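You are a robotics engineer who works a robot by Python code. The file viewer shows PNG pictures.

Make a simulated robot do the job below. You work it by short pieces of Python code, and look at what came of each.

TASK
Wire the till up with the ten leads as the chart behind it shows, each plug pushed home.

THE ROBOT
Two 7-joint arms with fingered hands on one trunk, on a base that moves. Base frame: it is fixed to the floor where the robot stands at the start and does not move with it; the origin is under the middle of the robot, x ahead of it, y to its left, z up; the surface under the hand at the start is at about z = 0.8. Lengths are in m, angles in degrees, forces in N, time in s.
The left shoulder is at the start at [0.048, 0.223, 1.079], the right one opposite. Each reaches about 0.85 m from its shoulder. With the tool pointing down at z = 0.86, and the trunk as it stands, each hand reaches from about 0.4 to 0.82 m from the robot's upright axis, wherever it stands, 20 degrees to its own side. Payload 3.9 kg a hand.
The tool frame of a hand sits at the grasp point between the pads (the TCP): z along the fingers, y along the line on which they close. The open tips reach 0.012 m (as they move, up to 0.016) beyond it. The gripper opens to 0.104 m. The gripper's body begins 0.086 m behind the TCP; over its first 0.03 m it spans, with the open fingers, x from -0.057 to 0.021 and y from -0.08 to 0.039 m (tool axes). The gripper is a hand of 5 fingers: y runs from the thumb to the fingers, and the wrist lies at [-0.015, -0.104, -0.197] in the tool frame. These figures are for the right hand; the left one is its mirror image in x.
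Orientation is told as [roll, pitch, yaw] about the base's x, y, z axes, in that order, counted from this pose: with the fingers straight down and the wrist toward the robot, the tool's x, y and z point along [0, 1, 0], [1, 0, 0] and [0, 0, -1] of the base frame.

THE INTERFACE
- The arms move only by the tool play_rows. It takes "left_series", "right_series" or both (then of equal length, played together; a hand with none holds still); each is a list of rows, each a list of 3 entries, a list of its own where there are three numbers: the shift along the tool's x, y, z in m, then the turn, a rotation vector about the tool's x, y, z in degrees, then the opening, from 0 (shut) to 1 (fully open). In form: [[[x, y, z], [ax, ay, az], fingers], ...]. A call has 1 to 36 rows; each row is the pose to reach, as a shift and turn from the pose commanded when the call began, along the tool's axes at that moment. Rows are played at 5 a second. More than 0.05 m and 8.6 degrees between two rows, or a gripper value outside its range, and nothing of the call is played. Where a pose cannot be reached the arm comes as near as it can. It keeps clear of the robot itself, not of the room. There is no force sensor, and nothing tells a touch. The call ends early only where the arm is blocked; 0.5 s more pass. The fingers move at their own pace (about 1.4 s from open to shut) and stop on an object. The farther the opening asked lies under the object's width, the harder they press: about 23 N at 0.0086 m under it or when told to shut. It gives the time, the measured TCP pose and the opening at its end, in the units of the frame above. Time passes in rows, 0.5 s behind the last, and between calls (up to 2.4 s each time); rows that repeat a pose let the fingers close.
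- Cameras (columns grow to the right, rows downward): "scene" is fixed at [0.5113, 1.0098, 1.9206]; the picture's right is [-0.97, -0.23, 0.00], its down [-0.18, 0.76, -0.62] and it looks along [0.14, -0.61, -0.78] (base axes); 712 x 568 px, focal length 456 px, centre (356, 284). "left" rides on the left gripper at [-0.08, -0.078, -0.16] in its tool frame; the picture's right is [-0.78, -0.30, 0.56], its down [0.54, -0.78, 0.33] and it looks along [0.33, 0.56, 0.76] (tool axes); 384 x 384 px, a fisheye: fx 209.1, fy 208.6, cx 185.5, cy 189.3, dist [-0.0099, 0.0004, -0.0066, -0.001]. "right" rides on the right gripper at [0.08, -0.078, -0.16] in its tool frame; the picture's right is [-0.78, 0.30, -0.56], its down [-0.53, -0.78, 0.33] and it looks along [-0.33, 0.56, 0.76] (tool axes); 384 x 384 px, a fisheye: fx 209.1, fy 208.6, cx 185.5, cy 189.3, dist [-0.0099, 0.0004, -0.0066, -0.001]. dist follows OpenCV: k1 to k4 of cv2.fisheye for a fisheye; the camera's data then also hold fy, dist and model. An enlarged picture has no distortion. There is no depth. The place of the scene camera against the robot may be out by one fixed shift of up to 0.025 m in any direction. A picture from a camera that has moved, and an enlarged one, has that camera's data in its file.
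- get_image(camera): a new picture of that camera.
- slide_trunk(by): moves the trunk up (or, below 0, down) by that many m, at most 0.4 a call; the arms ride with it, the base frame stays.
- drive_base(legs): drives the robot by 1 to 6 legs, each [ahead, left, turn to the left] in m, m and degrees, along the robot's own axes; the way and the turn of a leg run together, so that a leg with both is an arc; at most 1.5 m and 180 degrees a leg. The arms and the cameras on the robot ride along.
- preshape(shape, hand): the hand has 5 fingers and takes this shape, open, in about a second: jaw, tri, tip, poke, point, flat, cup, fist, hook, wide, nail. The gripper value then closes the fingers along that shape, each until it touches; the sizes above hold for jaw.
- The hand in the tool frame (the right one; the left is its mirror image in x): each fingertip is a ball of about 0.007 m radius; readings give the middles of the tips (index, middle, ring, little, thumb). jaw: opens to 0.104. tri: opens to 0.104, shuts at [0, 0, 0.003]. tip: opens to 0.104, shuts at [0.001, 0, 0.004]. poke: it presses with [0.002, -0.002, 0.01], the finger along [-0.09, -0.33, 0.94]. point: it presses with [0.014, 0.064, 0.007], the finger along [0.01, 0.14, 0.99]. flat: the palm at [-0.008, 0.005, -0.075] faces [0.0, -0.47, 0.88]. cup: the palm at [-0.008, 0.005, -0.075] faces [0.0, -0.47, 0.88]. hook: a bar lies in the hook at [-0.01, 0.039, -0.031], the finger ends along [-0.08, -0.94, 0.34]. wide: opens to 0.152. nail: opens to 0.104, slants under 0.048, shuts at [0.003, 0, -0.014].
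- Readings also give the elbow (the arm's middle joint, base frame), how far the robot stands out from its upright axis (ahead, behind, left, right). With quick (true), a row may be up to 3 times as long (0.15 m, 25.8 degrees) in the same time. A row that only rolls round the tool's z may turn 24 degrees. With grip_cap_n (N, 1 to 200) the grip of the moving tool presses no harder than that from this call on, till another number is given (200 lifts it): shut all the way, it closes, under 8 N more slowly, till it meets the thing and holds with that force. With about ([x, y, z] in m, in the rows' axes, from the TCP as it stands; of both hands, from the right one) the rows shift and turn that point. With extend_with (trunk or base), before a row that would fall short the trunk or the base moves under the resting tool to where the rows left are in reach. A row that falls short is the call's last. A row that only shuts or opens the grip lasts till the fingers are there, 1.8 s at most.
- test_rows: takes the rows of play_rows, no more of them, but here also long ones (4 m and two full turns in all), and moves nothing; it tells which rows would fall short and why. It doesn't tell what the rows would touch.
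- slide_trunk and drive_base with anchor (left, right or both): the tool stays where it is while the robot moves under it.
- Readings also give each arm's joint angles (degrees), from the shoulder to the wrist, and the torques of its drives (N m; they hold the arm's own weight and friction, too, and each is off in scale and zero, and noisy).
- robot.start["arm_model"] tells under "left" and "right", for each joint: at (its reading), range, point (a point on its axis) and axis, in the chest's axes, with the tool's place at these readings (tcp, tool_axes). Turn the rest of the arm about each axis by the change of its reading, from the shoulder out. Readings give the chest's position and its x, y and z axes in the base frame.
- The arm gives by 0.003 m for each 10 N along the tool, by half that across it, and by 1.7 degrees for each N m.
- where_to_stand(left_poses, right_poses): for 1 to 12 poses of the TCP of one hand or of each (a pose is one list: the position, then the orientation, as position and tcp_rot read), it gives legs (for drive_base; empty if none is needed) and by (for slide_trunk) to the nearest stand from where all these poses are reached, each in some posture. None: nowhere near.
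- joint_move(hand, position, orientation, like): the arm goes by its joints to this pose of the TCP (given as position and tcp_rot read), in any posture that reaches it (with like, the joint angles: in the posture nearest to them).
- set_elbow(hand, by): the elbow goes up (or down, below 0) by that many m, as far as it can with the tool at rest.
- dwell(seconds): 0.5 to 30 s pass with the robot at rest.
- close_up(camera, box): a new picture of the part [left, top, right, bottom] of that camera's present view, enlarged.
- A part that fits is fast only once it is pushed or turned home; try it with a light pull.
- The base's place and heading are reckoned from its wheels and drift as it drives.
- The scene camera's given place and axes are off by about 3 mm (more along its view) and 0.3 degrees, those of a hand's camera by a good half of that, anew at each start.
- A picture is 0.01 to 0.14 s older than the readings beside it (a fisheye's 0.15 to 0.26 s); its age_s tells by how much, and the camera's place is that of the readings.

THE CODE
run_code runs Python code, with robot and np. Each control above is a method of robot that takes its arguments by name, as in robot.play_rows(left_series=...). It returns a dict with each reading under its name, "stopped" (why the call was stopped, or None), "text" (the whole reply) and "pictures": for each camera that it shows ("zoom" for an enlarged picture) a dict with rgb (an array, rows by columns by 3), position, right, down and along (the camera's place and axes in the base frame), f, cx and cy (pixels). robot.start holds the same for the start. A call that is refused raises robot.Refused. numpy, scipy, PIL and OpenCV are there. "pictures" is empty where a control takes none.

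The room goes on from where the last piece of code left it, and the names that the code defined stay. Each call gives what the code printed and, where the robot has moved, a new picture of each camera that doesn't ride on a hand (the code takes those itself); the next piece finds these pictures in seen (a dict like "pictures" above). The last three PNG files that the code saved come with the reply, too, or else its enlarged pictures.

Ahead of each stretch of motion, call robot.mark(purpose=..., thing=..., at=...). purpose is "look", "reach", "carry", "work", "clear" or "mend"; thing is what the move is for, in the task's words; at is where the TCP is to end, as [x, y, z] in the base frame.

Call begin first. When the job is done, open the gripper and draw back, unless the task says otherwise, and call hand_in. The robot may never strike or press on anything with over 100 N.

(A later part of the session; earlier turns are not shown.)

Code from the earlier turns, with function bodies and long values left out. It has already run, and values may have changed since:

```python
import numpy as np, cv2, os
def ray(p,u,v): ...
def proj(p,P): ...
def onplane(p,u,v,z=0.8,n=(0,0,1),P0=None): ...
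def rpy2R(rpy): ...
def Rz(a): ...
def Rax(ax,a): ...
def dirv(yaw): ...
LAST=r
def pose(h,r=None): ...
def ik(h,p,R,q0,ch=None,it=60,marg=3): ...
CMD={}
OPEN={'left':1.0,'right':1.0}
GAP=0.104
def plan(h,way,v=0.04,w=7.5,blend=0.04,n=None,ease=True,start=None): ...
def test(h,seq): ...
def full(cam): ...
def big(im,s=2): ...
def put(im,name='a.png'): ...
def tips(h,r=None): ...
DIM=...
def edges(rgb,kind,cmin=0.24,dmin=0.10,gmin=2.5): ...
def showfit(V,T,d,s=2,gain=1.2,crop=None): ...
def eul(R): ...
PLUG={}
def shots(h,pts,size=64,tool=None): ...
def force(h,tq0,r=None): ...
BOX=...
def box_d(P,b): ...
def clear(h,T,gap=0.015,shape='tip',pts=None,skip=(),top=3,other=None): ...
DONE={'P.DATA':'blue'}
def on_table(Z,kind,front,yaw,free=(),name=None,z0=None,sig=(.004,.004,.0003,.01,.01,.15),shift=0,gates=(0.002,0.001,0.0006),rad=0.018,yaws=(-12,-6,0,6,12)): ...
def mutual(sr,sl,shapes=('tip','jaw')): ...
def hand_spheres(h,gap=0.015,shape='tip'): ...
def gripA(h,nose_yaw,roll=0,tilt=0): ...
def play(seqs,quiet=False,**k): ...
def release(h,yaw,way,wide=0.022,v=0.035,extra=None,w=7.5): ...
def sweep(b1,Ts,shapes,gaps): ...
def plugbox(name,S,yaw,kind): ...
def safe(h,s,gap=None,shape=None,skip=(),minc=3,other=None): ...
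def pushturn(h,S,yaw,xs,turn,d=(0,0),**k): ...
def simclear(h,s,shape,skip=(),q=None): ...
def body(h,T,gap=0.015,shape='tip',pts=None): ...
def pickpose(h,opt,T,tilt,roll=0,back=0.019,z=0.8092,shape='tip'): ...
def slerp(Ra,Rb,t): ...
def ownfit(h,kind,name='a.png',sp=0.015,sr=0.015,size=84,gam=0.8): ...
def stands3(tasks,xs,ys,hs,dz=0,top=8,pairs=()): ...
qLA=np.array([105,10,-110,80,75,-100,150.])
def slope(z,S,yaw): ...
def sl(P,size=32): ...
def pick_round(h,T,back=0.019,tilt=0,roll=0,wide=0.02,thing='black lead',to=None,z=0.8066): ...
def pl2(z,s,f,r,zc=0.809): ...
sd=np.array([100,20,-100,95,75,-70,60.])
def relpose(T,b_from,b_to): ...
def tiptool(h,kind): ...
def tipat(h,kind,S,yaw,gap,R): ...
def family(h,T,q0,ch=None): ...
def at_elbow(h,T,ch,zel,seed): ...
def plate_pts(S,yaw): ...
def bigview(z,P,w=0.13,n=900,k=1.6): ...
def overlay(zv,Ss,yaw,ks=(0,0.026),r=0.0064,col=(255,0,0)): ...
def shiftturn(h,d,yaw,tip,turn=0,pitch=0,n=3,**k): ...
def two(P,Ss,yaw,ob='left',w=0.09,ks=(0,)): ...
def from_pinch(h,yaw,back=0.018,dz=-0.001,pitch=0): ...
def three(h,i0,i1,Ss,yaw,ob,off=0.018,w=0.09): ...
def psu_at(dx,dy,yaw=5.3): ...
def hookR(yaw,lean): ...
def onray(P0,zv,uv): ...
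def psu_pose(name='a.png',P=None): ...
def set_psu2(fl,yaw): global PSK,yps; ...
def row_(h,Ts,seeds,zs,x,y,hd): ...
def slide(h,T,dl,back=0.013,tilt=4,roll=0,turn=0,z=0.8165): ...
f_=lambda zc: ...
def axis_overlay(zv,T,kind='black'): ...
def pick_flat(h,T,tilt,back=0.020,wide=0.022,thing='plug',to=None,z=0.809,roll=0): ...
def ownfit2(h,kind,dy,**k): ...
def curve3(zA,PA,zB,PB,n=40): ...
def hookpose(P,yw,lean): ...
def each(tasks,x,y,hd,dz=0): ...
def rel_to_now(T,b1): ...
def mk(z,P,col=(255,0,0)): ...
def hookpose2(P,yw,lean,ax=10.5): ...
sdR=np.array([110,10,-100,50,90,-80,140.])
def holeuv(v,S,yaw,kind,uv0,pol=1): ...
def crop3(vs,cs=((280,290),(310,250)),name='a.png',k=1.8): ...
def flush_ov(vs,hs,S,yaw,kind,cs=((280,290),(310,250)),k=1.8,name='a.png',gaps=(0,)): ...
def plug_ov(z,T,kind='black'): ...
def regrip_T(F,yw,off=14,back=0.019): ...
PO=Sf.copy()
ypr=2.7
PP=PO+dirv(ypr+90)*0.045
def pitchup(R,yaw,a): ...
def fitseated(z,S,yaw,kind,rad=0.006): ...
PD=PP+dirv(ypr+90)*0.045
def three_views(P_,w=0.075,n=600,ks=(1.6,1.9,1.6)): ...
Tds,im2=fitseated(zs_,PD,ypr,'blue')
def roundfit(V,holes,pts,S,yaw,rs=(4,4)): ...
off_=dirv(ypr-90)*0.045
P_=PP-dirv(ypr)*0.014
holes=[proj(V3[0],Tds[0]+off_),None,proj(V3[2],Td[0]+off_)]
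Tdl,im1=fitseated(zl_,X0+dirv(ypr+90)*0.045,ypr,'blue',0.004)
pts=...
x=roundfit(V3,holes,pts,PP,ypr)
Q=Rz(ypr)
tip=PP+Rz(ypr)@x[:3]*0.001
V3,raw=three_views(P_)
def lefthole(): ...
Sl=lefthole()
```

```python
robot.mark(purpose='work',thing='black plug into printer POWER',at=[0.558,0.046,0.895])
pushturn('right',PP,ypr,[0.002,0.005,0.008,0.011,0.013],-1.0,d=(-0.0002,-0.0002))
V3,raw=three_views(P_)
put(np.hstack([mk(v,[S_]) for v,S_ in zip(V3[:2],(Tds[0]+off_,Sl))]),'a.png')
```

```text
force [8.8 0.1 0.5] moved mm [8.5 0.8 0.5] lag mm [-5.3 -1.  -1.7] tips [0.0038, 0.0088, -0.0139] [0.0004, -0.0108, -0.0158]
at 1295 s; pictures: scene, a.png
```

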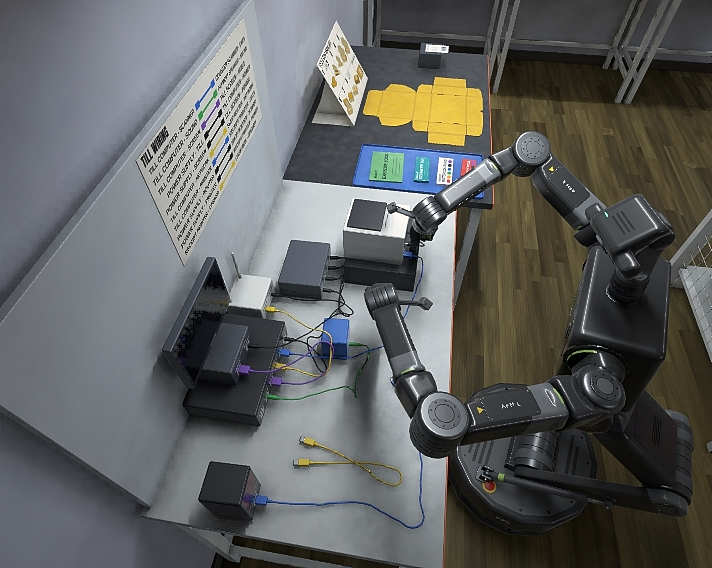

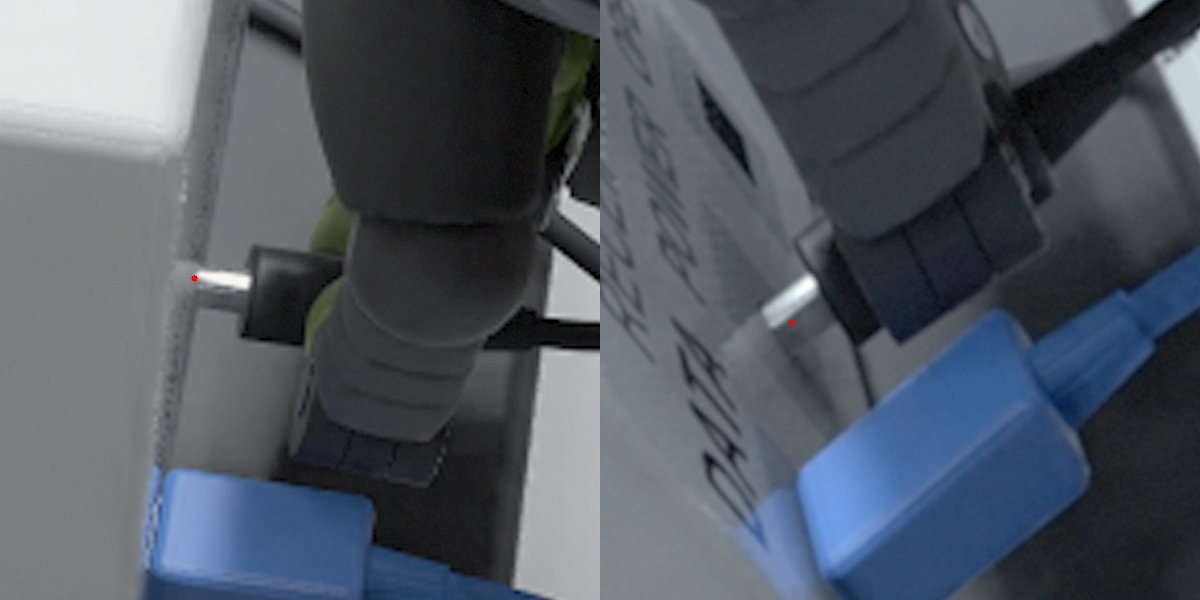

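```python
pushturn('right',PP,ypr,[0.001,0.003,0.005,0.0065],-3.0,d=(0.0003,0.0))
V3,raw=three_views(P_)
put(np.hstack([mk(v,[S_]) for v,S_ in zip(V3[:2],(Tds[0]+off_,Sl))]),'a.png')
```

```text
force [ 1.3 -0.3  0.6] moved mm [ 7.5  1.3 -1.3] lag mm [-4.1 -1.1 -3. ] tips [0.0038, 0.0088, -0.0139] [0.0004, -0.0108, -0.0158]
at 1296 s; pictures: scene, a.png
```

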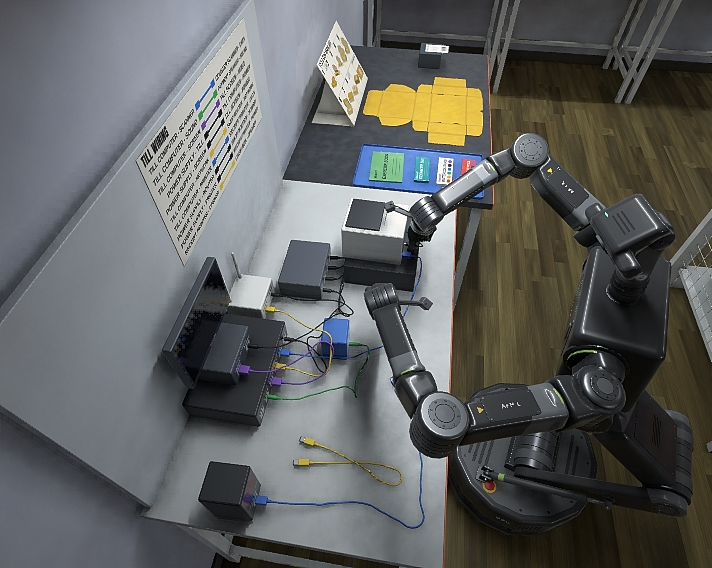

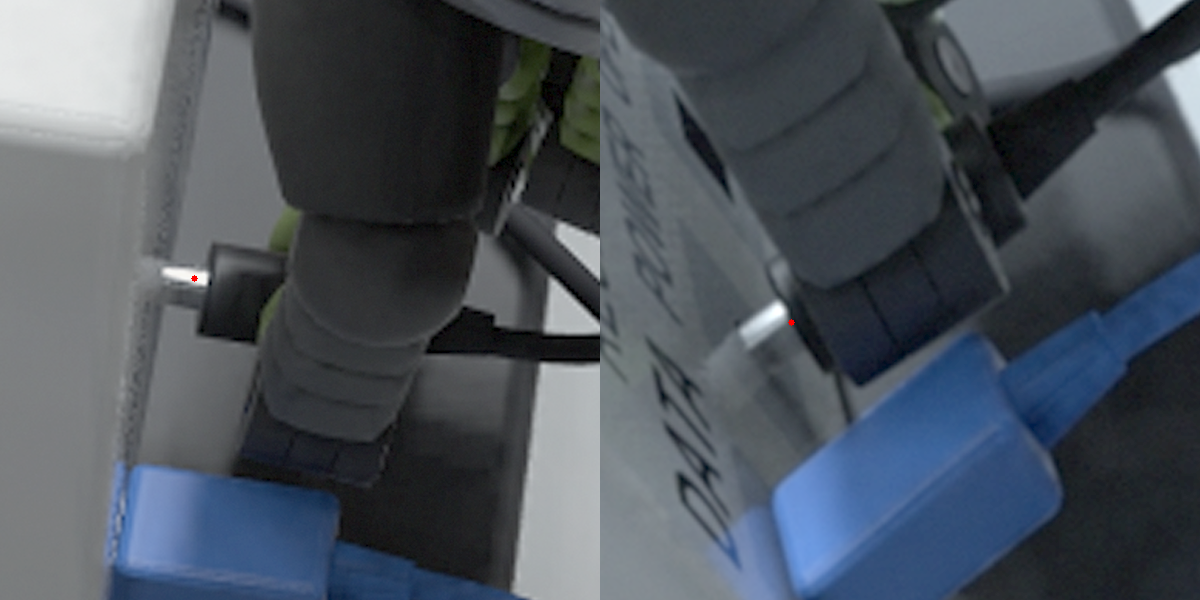

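```python
zp=sl((0.74,0.10,0.98),50); put(zp['rgb'],'s.png')
zs_=sl(PD-dirv(ypr)*0.010,30); Tds2,im2=fitseated(zs_,Tds[0]+[0.004,0,0],ypr,'blue'); print(Tds2[0]-Tds[0],eul(Tds2[1]))
dslide=Tds2[0]-Tds[0]; dslide[2]=0
print(BOX['printer'])
```

```text
[ 0.004   0.0003 -0.    ] [ 0.6 -0.3  1.5]
((np.float64(0.5712967051866861), np.float64(0.11797985987786115)), 2.3, 0.178, 0.136, 0.886, 1.014)
at 1296 s; pictures: s.png
```

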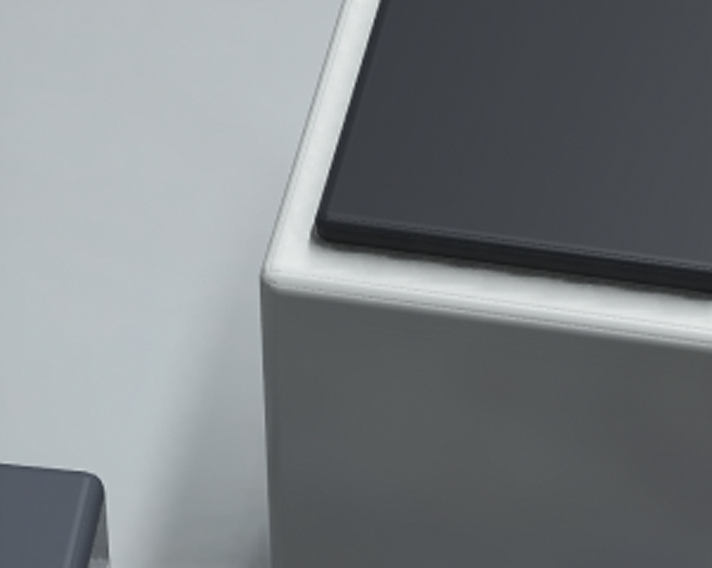

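```python
PP=PP+dslide; PO=PO+dslide; PD=PD+dslide; Tds=Tds2; b=BOX['printer']; BOX['printer']=((b[0][0]+dslide[0],b[0][1]),2.0)+b[2:]; plugbox('pdata',PD,ypr,'blue')
zc=shots('left',[np.array([0.74,0.125,0.99])],size=70,tool=pose('left'))[0]; put(big(zc['rgb']),'l.png')
def onwall(z,u,v,P0,n):
    c_=np.array(z['position']); d=ray(z,u,v); return c_+d*((P0-c_)@n)/(d@n)
P0=np.r_[BOX['printer'][0],0]; print(onwall(zp,260,280,P0,dirv(92)),onwall(zp,270,565,P0,dirv(92)))
print(proj(zc,onwall(zp,260,280,P0,dirv(92)))*2)
```

```text
[0.7546 0.1242 1.0004] [0.7546 0.1242 0.9164]
[410.993  456.8529]
at 1296 s; pictures: l.png
```

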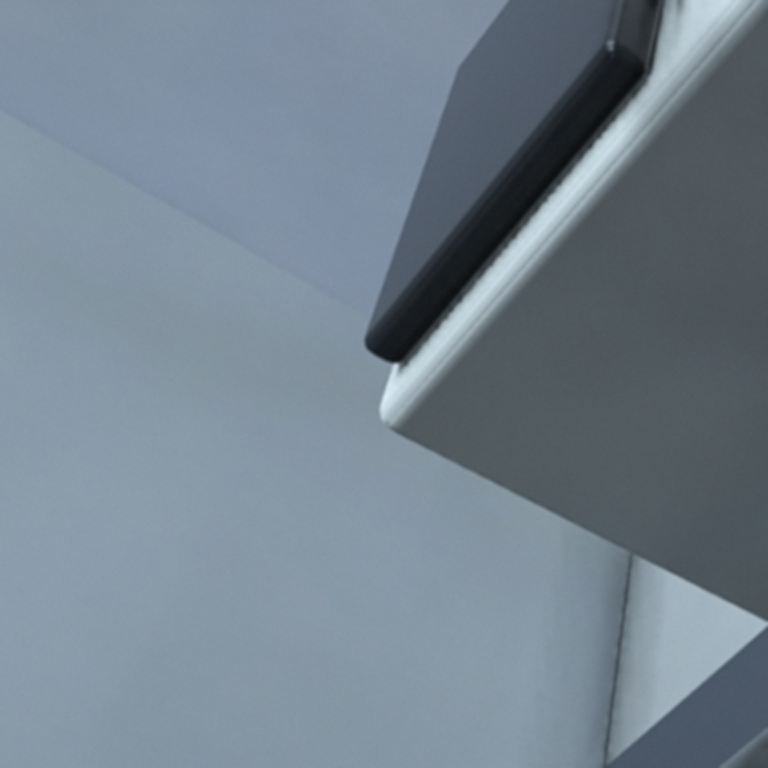

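```python
BOXsave=dict(BOX); b=BOX['printer']; BOX['printer']=(b[0],2.0,0.180,b[3],0.886,1.004); BOX['lid']=((0.637,0.111),2.0,0.11,0.118,1.0,1.014)
qr=np.array(LAST['right_joint angles']); _,_,ptsR=ik('right',*pose('right'),qr); oth=body('right',pose('right'),0.007,'nail',ptsR)
ql=np.array(LAST['left_joint angles']); res=[]
for gap in (0.06,0.08,0.10):
  S_,N_=hand_spheres('left',gap,'tip'); it=S_[0,:3]
  for yw_ in (-10,-25,-40,-55):
    for lean in (20,35,50,65):
      for fw in (-15,0,15):
        R_=Rax(dirv(yw_+90),-fw)@Rax(dirv(yw_),-lean)@rpy2R([0,0,yw_])
        C_=np.array([0.7555+0.0075,0.110,0.975]); T_=(C_-R_@it,R_)
        q,e,pts=ik('left',*T_,ql)
        if e>1e-3: continue
        S2,N2=body('left',T_,gap,'tip',pts); d=np.minimum(box_d(S2[:,:3],BOX['printer']),box_d(S2[:,:3],BOX['lid']))-S2[:,3]
        cl=clear('left',T_,gap,'tip',pts=pts,skip=('printer','lid'),top=1,other=oth)[0]
        res.append((round(min(d[N2=='index'][2:].min()*1000*3,d[N2!='index'].min()*1000,cl[0]/2),1),gap,yw_,lean,fw,round(d[N2=='index'][2:].min()*1000,1),round(d[N2!='index'].min()*1000,1),cl,np.round(q).astype(int).tolist()))
res.sort(key=lambda a:-a[0])
for r_ in res[:12]: print(r_)
print(np.round(Rax(dirv(-25),-35)@rpy2R([0,0,-25]),2))
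```

```text
(np.float64(21.3), 0.1, -25, 65, -15, np.float64(7.1), np.float64(22.1), (65.9, 'paper', 'thumb'), [100, 11, -91, 34, 143, -53, 24])
(np.float64(20.3), 0.08, -25, 65, 0, np.float64(6.9), np.float64(20.3), (67.5, 'cash', 'little'), [94, 15, -85, 43, 144, -40, 9])
(np.float64(19.7), 0.08, -25, 65, -15, np.float64(8.2), np.float64(19.7), (69.2, 'paper', 'thumb'), [99, 6, -89, 25, 144, -56, 21])
(np.float64(18.3), 0.1, -25, 50, -15, np.float64(6.7), np.float64(18.3), (65.9, 'paper', 'thumb'), [105, 2, -94, 21, 135, -63, 21])
(np.float64(17.2), 0.08, -25, 50, 0, np.float64(6.0), np.float64(17.2), (72.5, 'paper', 'thumb'), [102, 14, -93, 44, 131, -41, 19])
(np.float64(17.2), 0.1, -25, 65, 0, np.float64(5.7), np.float64(23.2), (67.2, 'cash', 'little'), [95, 18, -87, 48, 143, -37, 11])
(np.float64(16.0), 0.08, -25, 65, 15, np.float64(5.3), np.float64(20.5), (57.0, 'cash', 'little'), [87, 17, -77, 48, 147, -32, -11])
(np.float64(15.6), 0.08, -40, 50, 15, np.float64(5.2), np.float64(21.2), (58.9, 'cash', 'thumb'), [94, 6, -78, 22, 143, -56, -23])
(np.float64(14.5), 0.1, -25, 50, 0, np.float64(4.8), np.float64(20.4), (70.1, 'paper', 'thumb'), [102, 16, -94, 50, 130, -39, 21])
(np.float64(13.3), 0.06, -25, 50, 0, np.float64(7.2), np.float64(13.3), (79.6, 'paper', 'thumb'), [101, 11, -92, 38, 132, -43, 16])
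(np.float64(13.3), 0.06, -25, 65, 0, np.float64(8.1), np.float64(13.3), (67.8, 'cash', 'little'), [94, 12, -84, 36, 144, -43, 7])
(np.float64(13.0), 0.1, -40, 35, 0, np.float64(4.3), np.float64(17.8), (83.9, 'cash', 'index'), [104, 0, -90, 16, 131, -64, -7])
[[ 0.35  0.91 -0.24]
 [ 0.74 -0.42 -0.52]
 [-0.57 -0.   -0.82]]
at 1296 s; pictures: none, as the robot has not moved
```

```python
gap=0.08; it=hand_spheres('left',gap,'tip')[0][0,:3]; Rb=Rax(dirv(-25),-52)@rpy2R([0,0,-25]); Cb=np.array([0.7555+0.0075,0.110,0.975])
Tb=lambda d:(Cb+np.array(d)-Rb@it,Rb)
p,R=CMD['left']
way=[(np.array([0.635,0.285,0.985]),slerp(R,Rb,0.5),0.5,0.04),(Tb((0.012,0.06,0.012))[0],Rb,gap/GAP,0.02),(Tb((0.010,0.01,0.002))[0],Rb,gap/GAP,0.006),(Tb((0.006,0,0))[0],Rb,gap/GAP)]
s=plan('left',way,v=0.03)
if safe('left',s,shape='tip',other=oth):
    robot.mark(purpose='reach',thing='back of the printer, to steady it',at=[float(v) for v in s[-1][0]])
    pr0=pose('right')[0].copy()
    play({'left':s},quiet=True)
    print(tips('left')[[0,4]],LAST['left_fingertips'][0],it,LAST['left_finger_gap'],pose('right')[0]-pr0)
    zp=sl((0.76,0.11,0.98),40); put(mk(zp,[tips('left')[0]]),'s.png'); put(big(full('left')['rgb']),'l.png')
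```

```text
left 14 rows; clear (6.3, 'printer', 'index', 13) q [100.  13. -92.  41. 134. -42.  15.] OK
[[0.7695 0.1099 0.9745]
 [0.6843 0.1507 0.9741]] [-0.0001, 0.0468, 0.0045] [-0.001  0.047  0.004] 0.0797 [0.0003 0.0005 0.0004]
at 1300 s; pictures: scene, s.png, l.png
```

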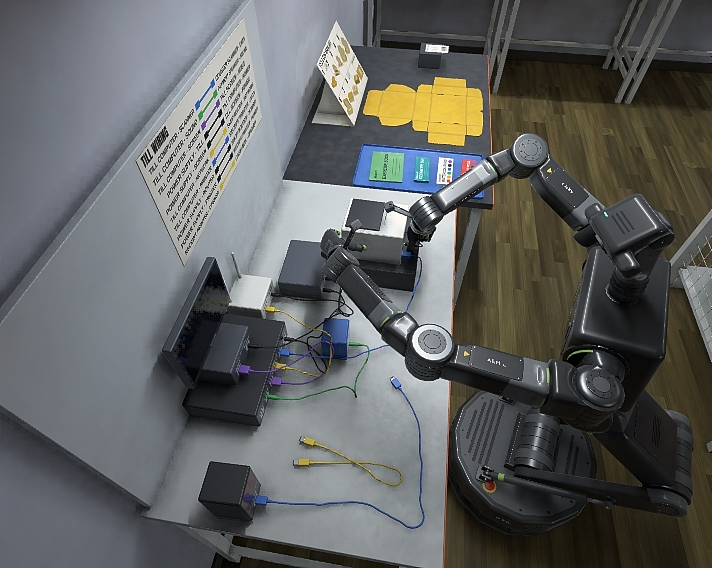

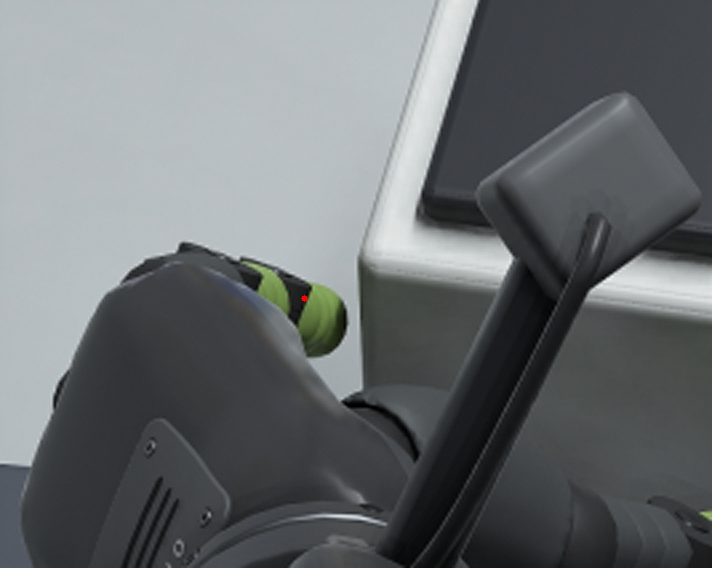

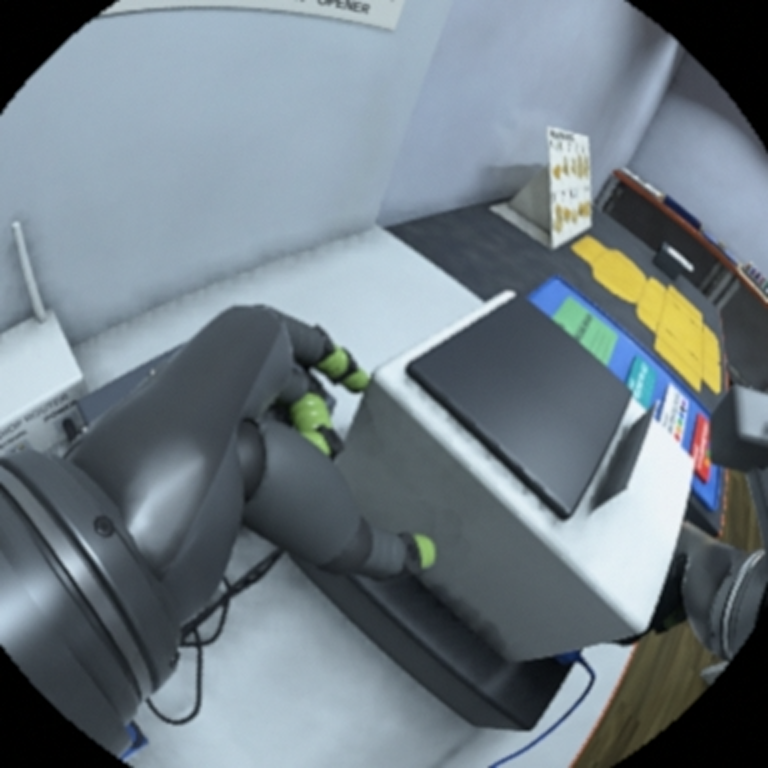

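```python
robot.mark(purpose='work',thing='black plug into printer POWER, printer steadied',at=[0.564,0.047,0.894])
tql=np.array(LAST['left_joint torques']); tqr=np.array(LAST['right_joint torques'])
p,R=CMD['left']
play({'left':[(p+np.array([-a,-0.003*min(1,a/0.003),0]),R,OPEN['left']) for a in (0.002,0.004,0.006)]},quiet=True)
print('left force',force('left',tql),LAST['left_fingertips'][0],'right',force('right',tqr))
pushturn('right',PP,ypr,[0.002,0.004,0.006],-1.5,d=(0.0,0.0005))
print('left force',force('left',tql),LAST['left_fingertips'][0])
P_=PP-dirv(ypr)*0.014; v0=bigview(sl(P_,30),P_,0.075,600,1.6); put(mk(v0,[Tds[0]+off_]),'a.png')
```

```text
left force [-0.7  1.4  0.8] [0.0009, 0.0476, 0.0036] right [-0.1  0.   0.2]
force [ 0.8  0.1 -0.7] moved mm [4.2 0.2 1.8] lag mm [-5.4 -0.9 -1.3] tips [0.0038, 0.0088, -0.0139] [0.0016, -0.0111, -0.0154]
left force [-1.5  1.   0.9] [-0.0002, 0.0486, 0.0048]
at 1302 s; pictures: scene, a.png
```

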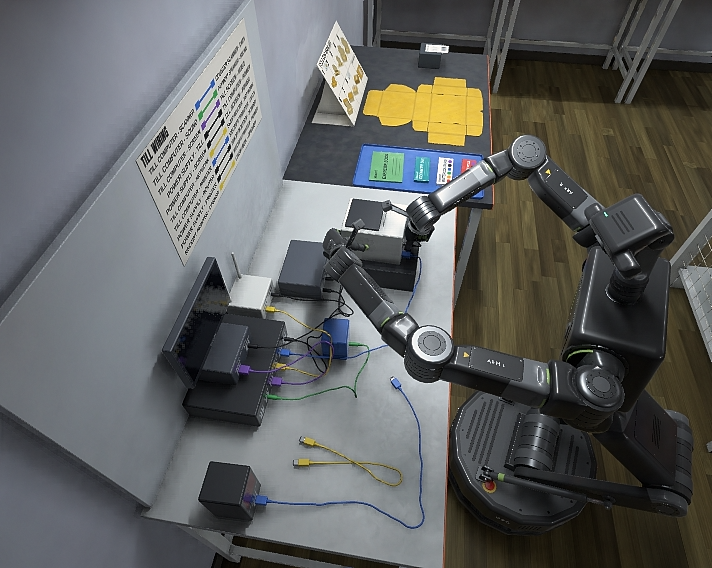

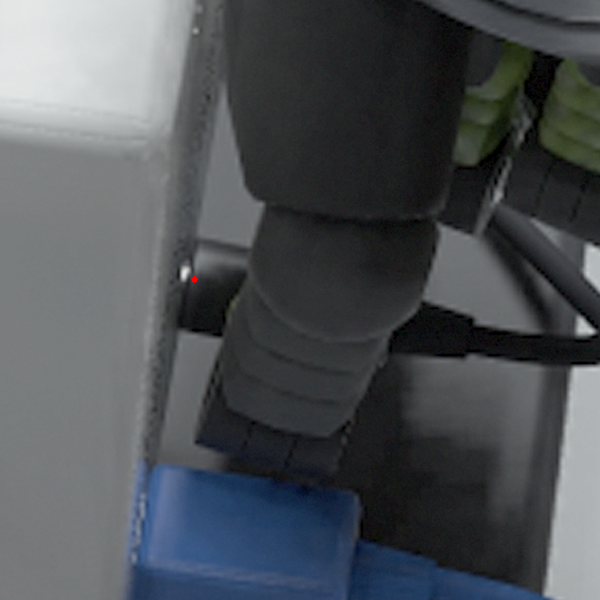

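```python
p,R=CMD['left']; pr,Rr=CMD['right']; Q=Rz(ypr); tq0=np.array(LAST['right_joint torques']); p0=pose('right')[0].copy()
play({'left':[(p+np.array([-a,0,0]),R,OPEN['left']) for a in (0.002,0.004,0.004)],'right':[(pr+Q@np.array([a,0,0]),Rr,0.0) for a in (0.001,0.002,0.0035)]},quiet=True)
print('right force',Q.T@force('right',tq0),'moved',Q.T@(pose('right')[0]-p0)*1000,'lag',Q.T@(pose('right')[0]-CMD['right'][0])*1000,'left force',force('left',tql),LAST['left_fingertips'][0])
v0=bigview(sl(P_,24),P_,0.06,700,2.0); put(v0['rgb'],'a.png')
```

```text
right force [ 1.7311  0.6191 -0.5   ] moved [ 4.1671 -0.7972  0.3   ] lag [-4.7779 -1.7232 -1.0343] left force [-5.6  0.   0.4] [-0.0004, 0.0496, 0.002]
at 1303 s; pictures: scene, a.png
```

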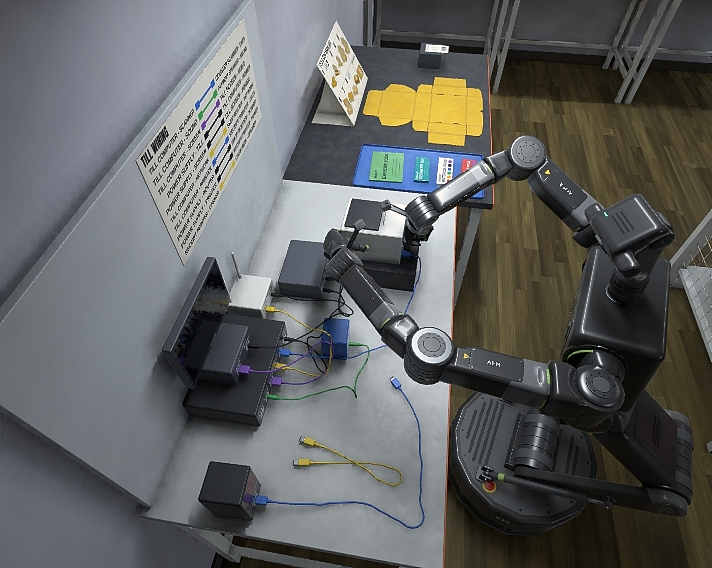

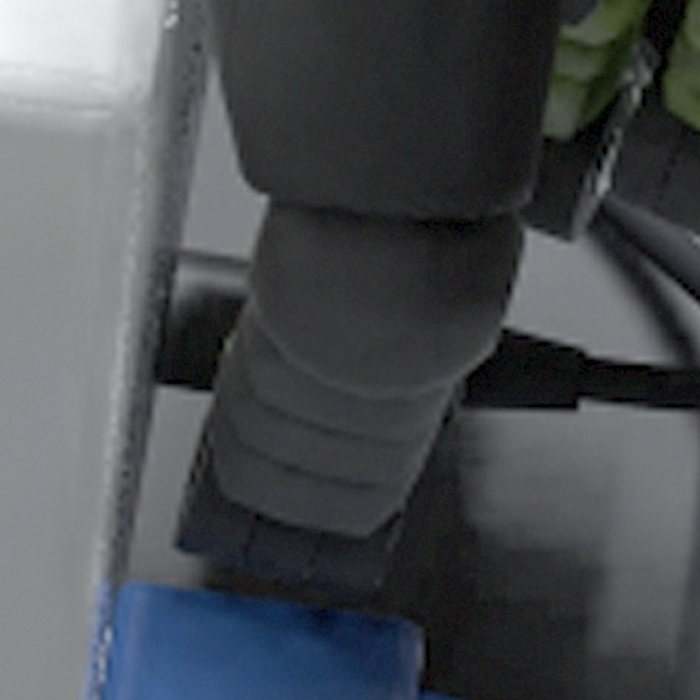

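```python
DONE['P.POWER']='black'
z=sl((0.60,0.68,0.81),130); put(z['rgb'],'s.png')
zx=sl((0.575,0.69,0.805),30); put(zx['rgb'],'x.png')
zq=sl((0.70,0.69,0.81),56)
TY1=on_table([zq],'yellow',(0.708,0.662),-4,name=None,z0=0.8025,rad=0.014); TY2=on_table([zq],'yellow',(0.708,0.72),12,name=None,z0=0.8025,rad=0.014)
put(np.hstack([showfit([(zq,edges(zq['rgb'],'yellow'))],T_,DIM['yellow'],crop=420) for T_ in (TY1,TY2)]),'a.png')
```

```text
yellow front [0.7143 0.6655 0.8086] rpy [-0.2  0.2 -5.4] (513, 0.11, array([], dtype=float64)) {}
yellow front [0.7131 0.7199 0.8086] rpy [-0.2  0.3 12.9] (512, 0.14, array([], dtype=float64)) {}
at 1303 s; pictures: s.png, x.png, a.png
```

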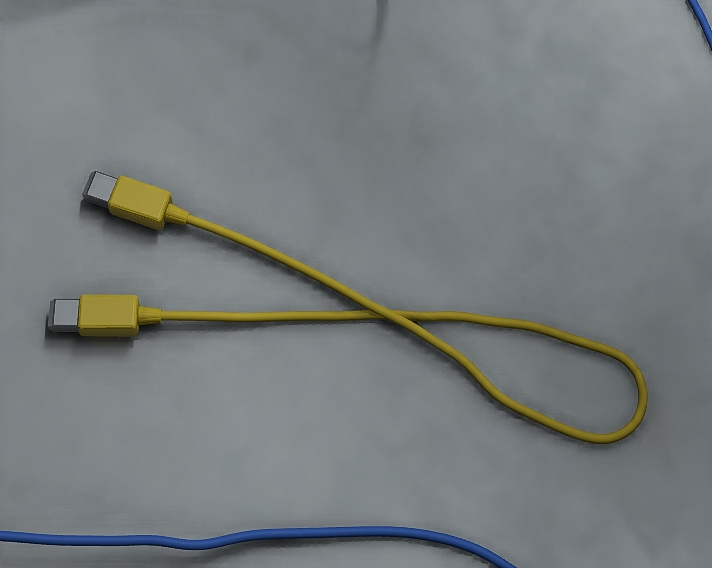

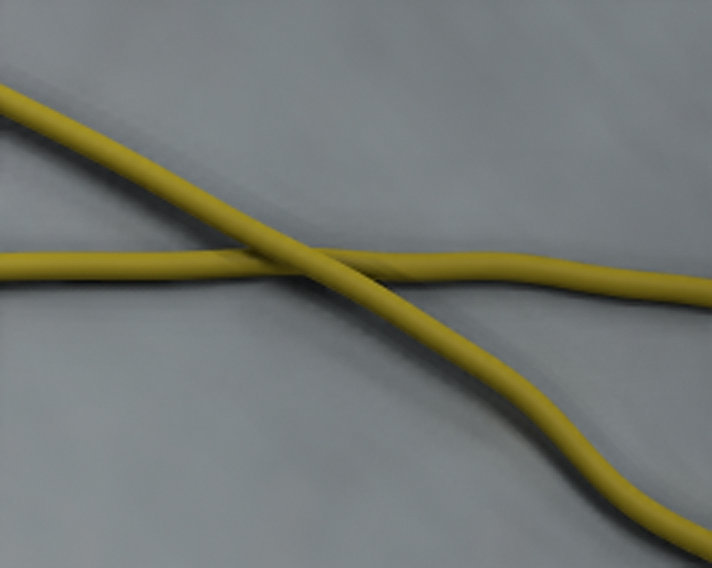

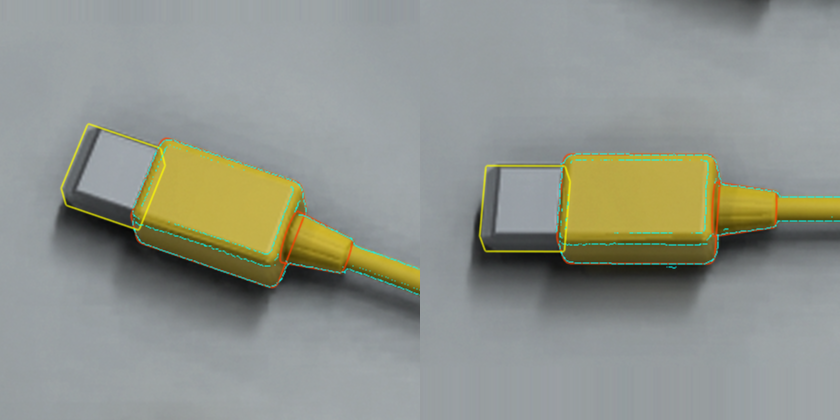

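```python
pl_=[(188,217),(250,245),(330,287),(385,317),(460,358),(495,392),(560,425),(605,440),(635,428),(645,395),(632,365),(600,347),(530,326),(450,315),(385,315),(250,317),(160,316)]
X=np.array([onplane(z,u,v,0.805) for u,v in pl_]); print('free length',np.linalg.norm(np.diff(X,axis=0),axis=1).sum())
BOX.pop('lid',None); b=BOXsave['printer']; BOX['printer']=((b[0][0]+0.003,b[0][1]),2.0,0.18)+b[3:]
TL1=pickpose('left','A',TY1,13,back=0.0185); TR2=pickpose('right','A',TY2,22,back=0.0185)
print(clear('left',TL1,0.024,'tip'),clear('right',TR2,0.024,'tip'))
each([('left',TL1,'tip',qLA)],*LAST['robot x, y, heading'])
TLh=(np.array([0.52,0.97,0.97]),gripA('left',-40,0,13))
stands3([('right',TR2,'tip',sdR),('left',TLh,'tip',sd)],[0.0,0.05,0.1],[0.55,0.62,0.7,0.78],[-10,0,10,20,30],top=10,pairs=((0,1),))
```

```text
free length 0.45595139921854333
[(1.8, 'table', 'index'), (109.5, 'scanner', 'index'), (112.9, 'pl_sound', 'thumb')] [(1.9, 'table', 'index'), (86.3, 'scanner', 'cam'), (125.8, 'comp', 'index')]
(0.0365, 0.3212, -12.2) [(29, 82, 134)]
23 [ 0.   0.7 10. ] [23. 34.] [168. 345. 121.] q7 [147. 113.]
23 [ 0.    0.78 10.  ] [23. 32.] [170. 350. 121.] q7 [149. 123.]
22 [0.   0.78 0.  ] [22. 29.] [163. 349. 121.] q7 [136. 127.]
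21 [ 0.    0.62 20.  ] [21. 40.] [169. 340. 121.] q7 [151.  98.]
19 [0.05 0.78 0.  ] [21. 19.] [168. 329. 121.] q7 [150. 132.]
19 [ 0.    0.55 30.  ] [19. 40.] [169. 331. 121.] q7 [153.  81.]
18 [ 0.   0.7 20. ] [18. 37.] [168. 345. 121.] q7 [154. 110.]
18 [ 0.    0.78 20.  ] [18. 36.] [169. 348. 121.] q7 [154. 118.]
16 [ 0.05  0.7  10.  ] [16. 25.] [168. 336. 121.] q7 [156. 117.]
15 [ 0.05  0.78 10.  ] [15. 27.] [169. 352. 121.] q7 [157. 129.]
at 1303 s; pictures: none, as the robot has not moved
```

```python
plugbox('ppower',PP+np.array([0.003,0,0]),ypr,'black')
pr,Rr=CMD['right']; pl,Rl=CMD['left']
sR=release('right',ypr,[(np.array([0.53,0.03,1.0]),Rr,0.017/GAP,0.03),(np.array([0.54,0.03,1.04]),gripA('right',-5,0,22),0.024/GAP)],wide=0.017)
Th=pickpose('left','A',TY1,13,back=0.0185,z=0.835)
wayL=[(pl+np.array([0.014,0.002,0]),Rl,OPEN['left'],0.005),(pl+np.array([0.014,0.06,0.02]),Rl,OPEN['left'],0.03),(np.array([0.68,0.38,1.03]),rpy2R([0,0,25]),0.4,0.08),(np.array([0.685,0.63,0.96]),Th[1],0.024/GAP,0.05),(Th[0],Th[1],0.024/GAP)]
sL=plan('left',wayL,v=0.042,w=8)
print(len(sL),len(sR)); sR=sR+[sR[-1]]*(len(sL)-len(sR))
print(simclear('left',sL[2:],'tip'),simclear('right',sR[1:],'nail',skip=('pl_ppower',))); mutual(sR,sL,('nail','tip')); print(test('left',sL)[:60],test('right',sR)[:60])
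```

```text
23 10
((27.6, 'table', 'index', 20, np.float64(0.2)), array([ 126.,   46., -144.,   84.,   76.,  -75.,  138.]), array([0.392, 0.704, 1.165]), np.float64(0.2)) ((3.0, 'printer', 'thumb', 0, np.float64(0.0)), array([ 141.,   22., -120.,   96.,   91.,  -97.,  151.]), array([ 0.246, -0.065,  1.27 ]), np.float64(0.2))
mutual (106.8, 'other thumb', 'cam')
every row is in reach
left fingertips at the last pose, as n every row is in reach
right fingertips at the last pose, as
at 1303 s; pictures: scene
```

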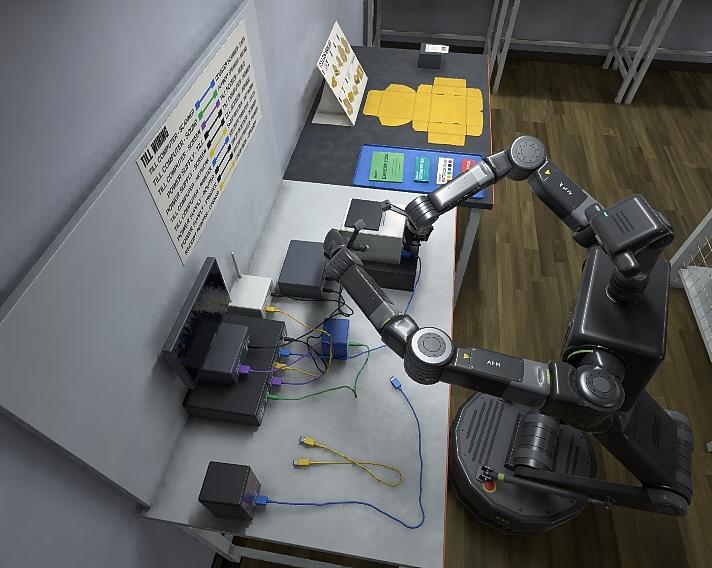

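```python
robot.mark(purpose='reach',thing='yellow opener lead (right hand lets go of printer POWER)',at=[float(v) for v in TL1[0]])
play({'left':sL,'right':sR},quiet=True)
P_=PP-dirv(ypr)*0.018; v0=bigview(sl(P_,36),P_,0.11,700,2.0); 
zr=shots('right',[P_],size=80,tool=CMD['right'])[0]; v1=bigview(zr,P_,0.14,700,1.8); put(np.hstack([v0['rgb'],v1['rgb']]),'b.png')
zo=shots('left',[TY1[0]-dirv(-5)*0.01],size=84,tool=CMD['left'])[0]
TYo=on_table([zo],'yellow',TY1[0][:2],-5,name='a.png',z0=0.8025,rad=0.012); print(TYo[0]-TY1[0],pose('left')[0]-CMD['left'][0])
put(big(full('right')['rgb']),'r.png')
```

```text
yellow front [0.7136 0.6602 0.8088] rpy [-0.7  0.3 -5.1] (314, 0.18, array([], dtype=float64)) {}
[-0.0007 -0.0052  0.0001] [ 0.0006 -0.0005 -0.0006]
at 1309 s; pictures: scene, b.png, a.png, r.png
```

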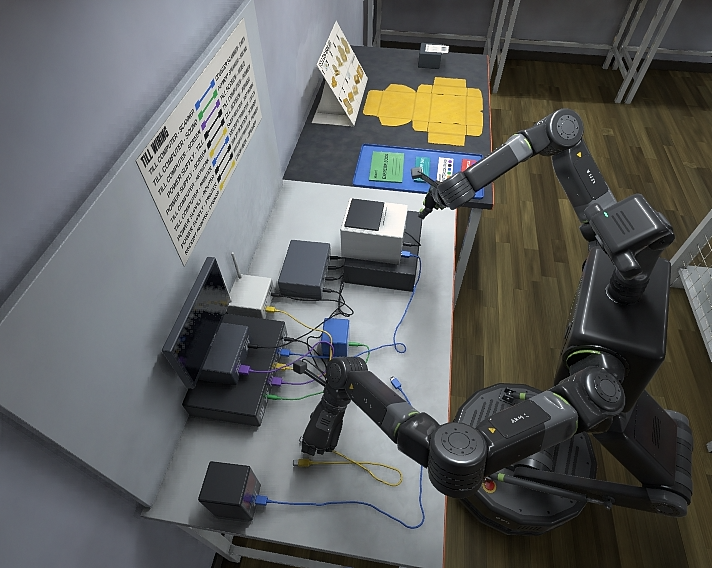

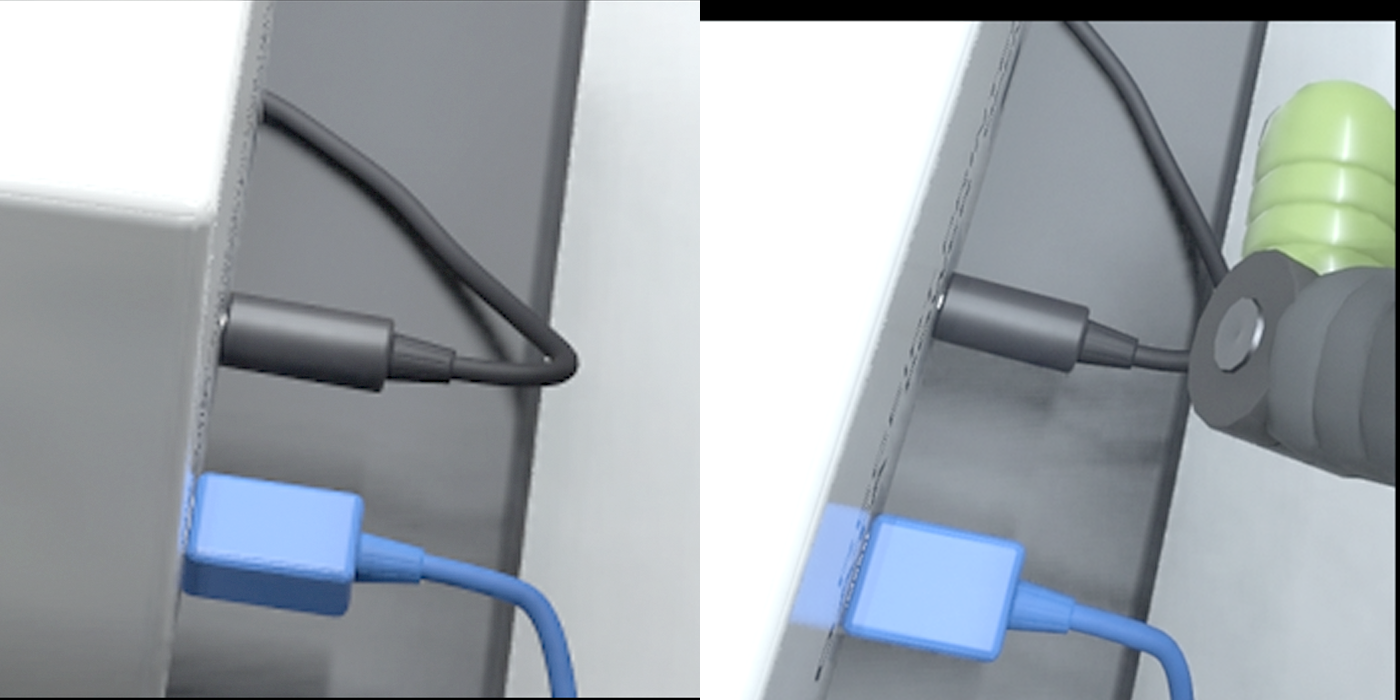

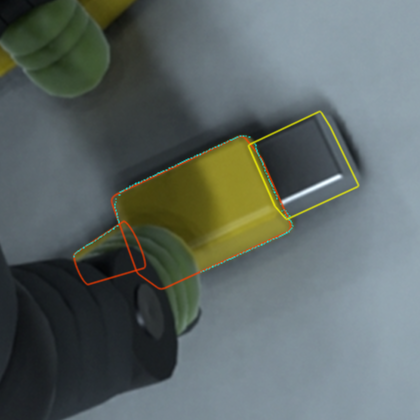

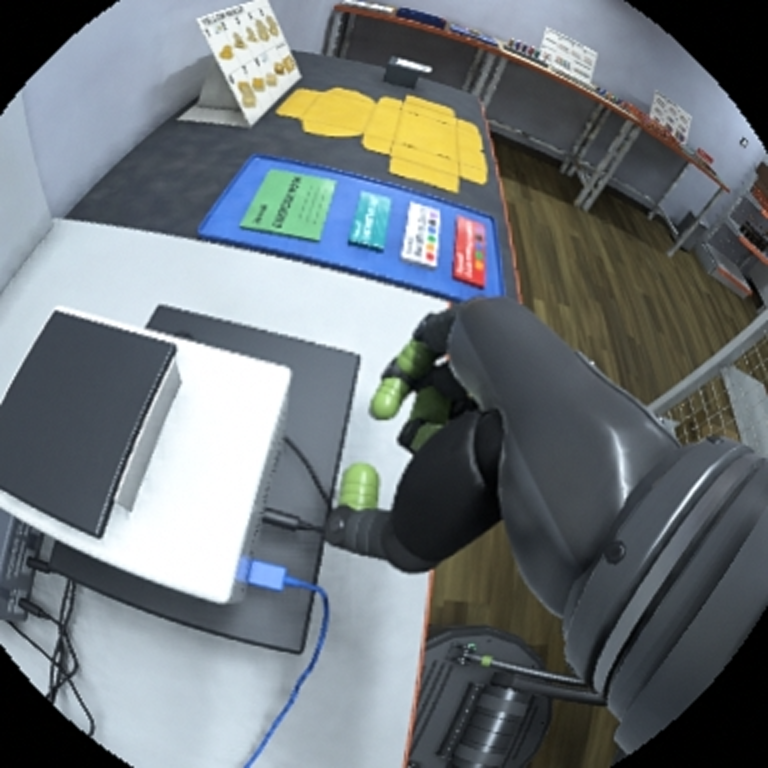

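```python
pick_flat('left',TYo,13,back=0.018,wide=0.024,thing='yellow opener lead',to=(0.60,0.95,0.96))
T=ownfit('left','yellow')
P_=PP-dirv(ypr)*0.010; v0=bigview(sl(P_,16),P_,0.045,700,2.2); put(v0['rgb'],'b.png')
```

```text
down: force [ 0.3 -0.3 -1.4] tips z [0.8079 0.8099] lag [0.9 1.1 0. ]
gap 0.0119 [0.0, 0.0121, 0.004] [-0.0002, -0.0125, 0.0025]
yellow front [0.7135 0.659  0.8302] rpy [-1.   0.3 -7.5] (316, 0.26) pinch in plug frame [-19.1   0.7   0.9]
at 1313 s; pictures: scene, a.png, b.png
```

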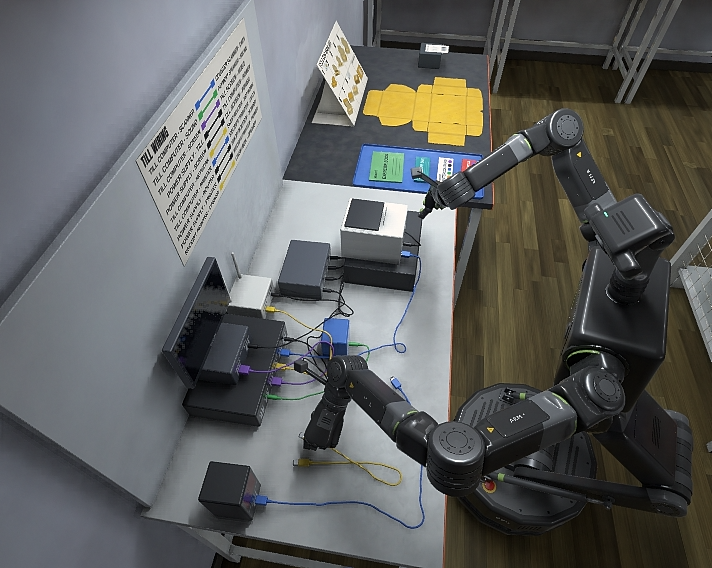

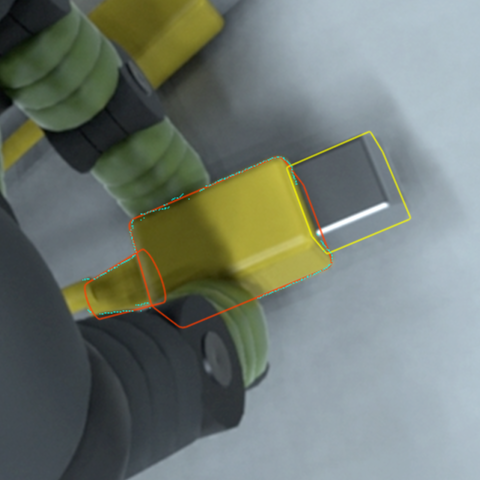

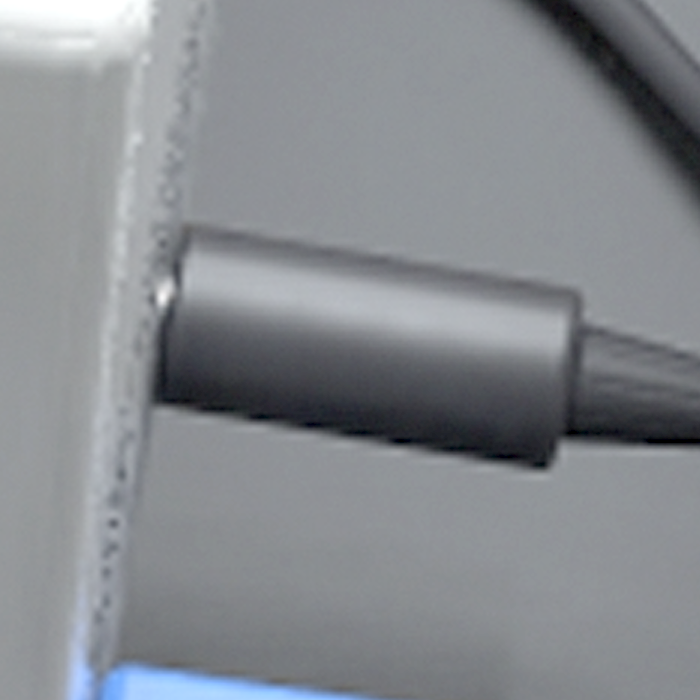

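```python
p,R=CMD['left']; TLh=(np.array([0.60,0.94,0.955]),Rz(-45)@R)
s=plan('left',[(p+np.array([-0.015,0.02,0.07]),R,0.0,0.03),(TLh[0],TLh[1],0.0)],v=0.035)
B4=(0.0,0.72,8)
if safe('left',s,gap=0.01,shape='tip'):
    play({'left':s},quiet=True)
    print(LAST['left_finger_gap'],LAST['left_joint angles'],LAST['left_elbow'])
    put(big(full('left')['rgb']),'l.png')
    sweep(B4,{'right':CMD['right']},{'right':'nail'},{'right':0.024}); print(rel_to_now(CMD['right'],B4)[0])
    each([('left',TLh,'tip',np.array(LAST['left_joint angles']))],*B4)
```

```text
left 12 rows; clear (36.7, 'table', 'index', 0) q [ 142.   95. -114.   74.   72.  -69.   35.] OK
0.01 [134.0, 94.8, -106.8, 74.4, 72.2, -69.3, 35.3] [0.1978, 0.8498, 1.0616]
sweep right (45.9, 'printer', 'index')
[ 0.305  -0.5128  1.04  ]
(0.0, 0.72, 8) [(39, 91, 101)]
at 1316 s; pictures: scene, l.png
```

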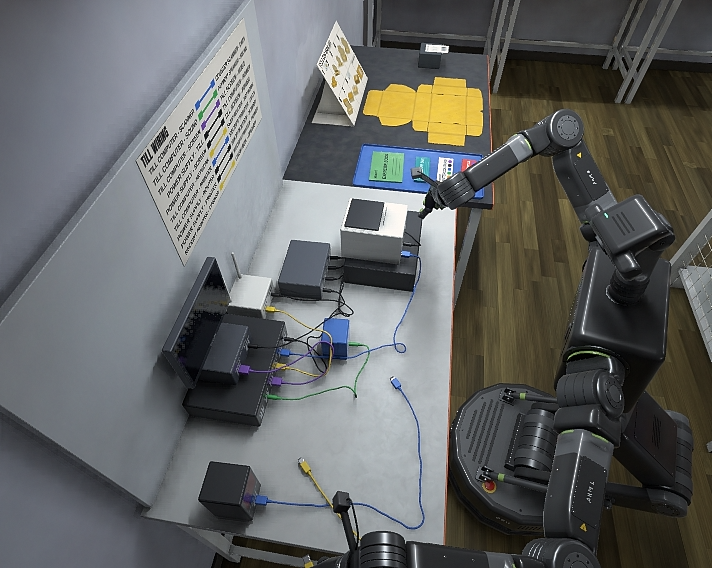

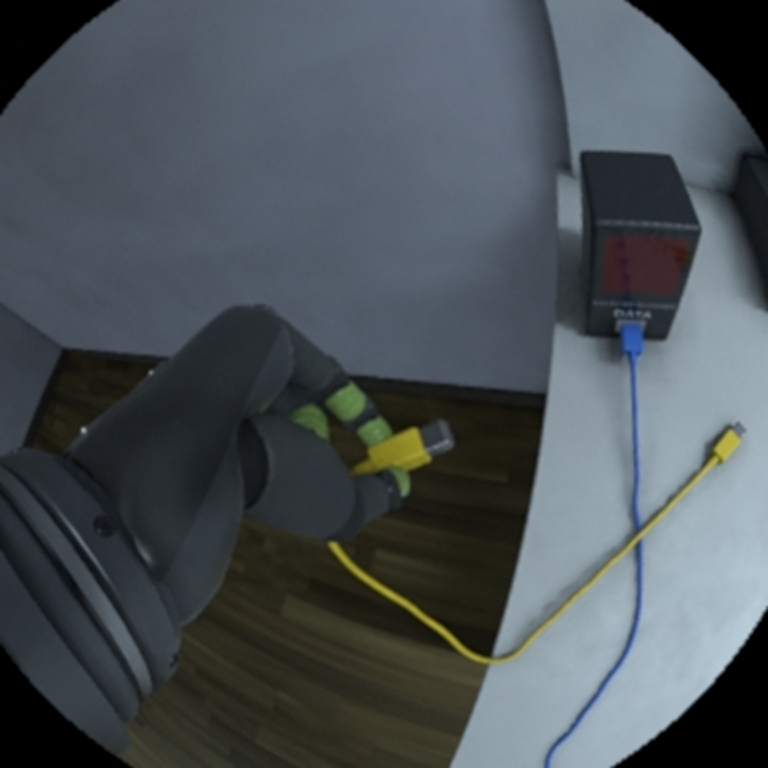

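```python
PLY=PLUG['left']
def lp(P,nose,tilt): return (np.array(P,float),gripA('left',nose,0,tilt))
W=[lp((0.61,0.84,1.13),-65,32),lp((0.59,0.73,1.28),-85,52),lp((0.555,0.66,1.335),-90,58)]
s=plan('left',[(W[0][0],W[0][1],0.0,0.06),(W[1][0],W[1][1],0.0,0.05),(W[2][0],W[2][1],0.0)],v=0.026)
print(simclear('left',s,'tip'))
if safe('left',s,gap=0.01,shape='tip'):
    robot.mark(purpose='carry',thing='yellow opener lead',at=[0.555,0.66,1.335])
    play({'left':s},quiet=True)
    print(LAST['left_finger_gap'],LAST['left_joint angles'])
    put(big(full('left')['rgb']),'l.png'); put(sl((0.57,0.68,1.0),200)['rgb'],'s.png')
```

```text
((161.4, 'table', 'thumb', 0, np.float64(0.1)), array([151.,  69., -85.,  59., 121., -92.,  43.]), array([0.278, 0.802, 1.18 ]), np.float64(0.1))
left 21 rows; clear (160.6, 'table', 'thumb', 0) q [151.  69. -85.  59. 121. -92.  43.] OK
0.0106 [149.5, 68.4, -82.8, 59.7, 119.6, -92.6, 43.1]
at 1322 s; pictures: scene, l.png, s.png
```

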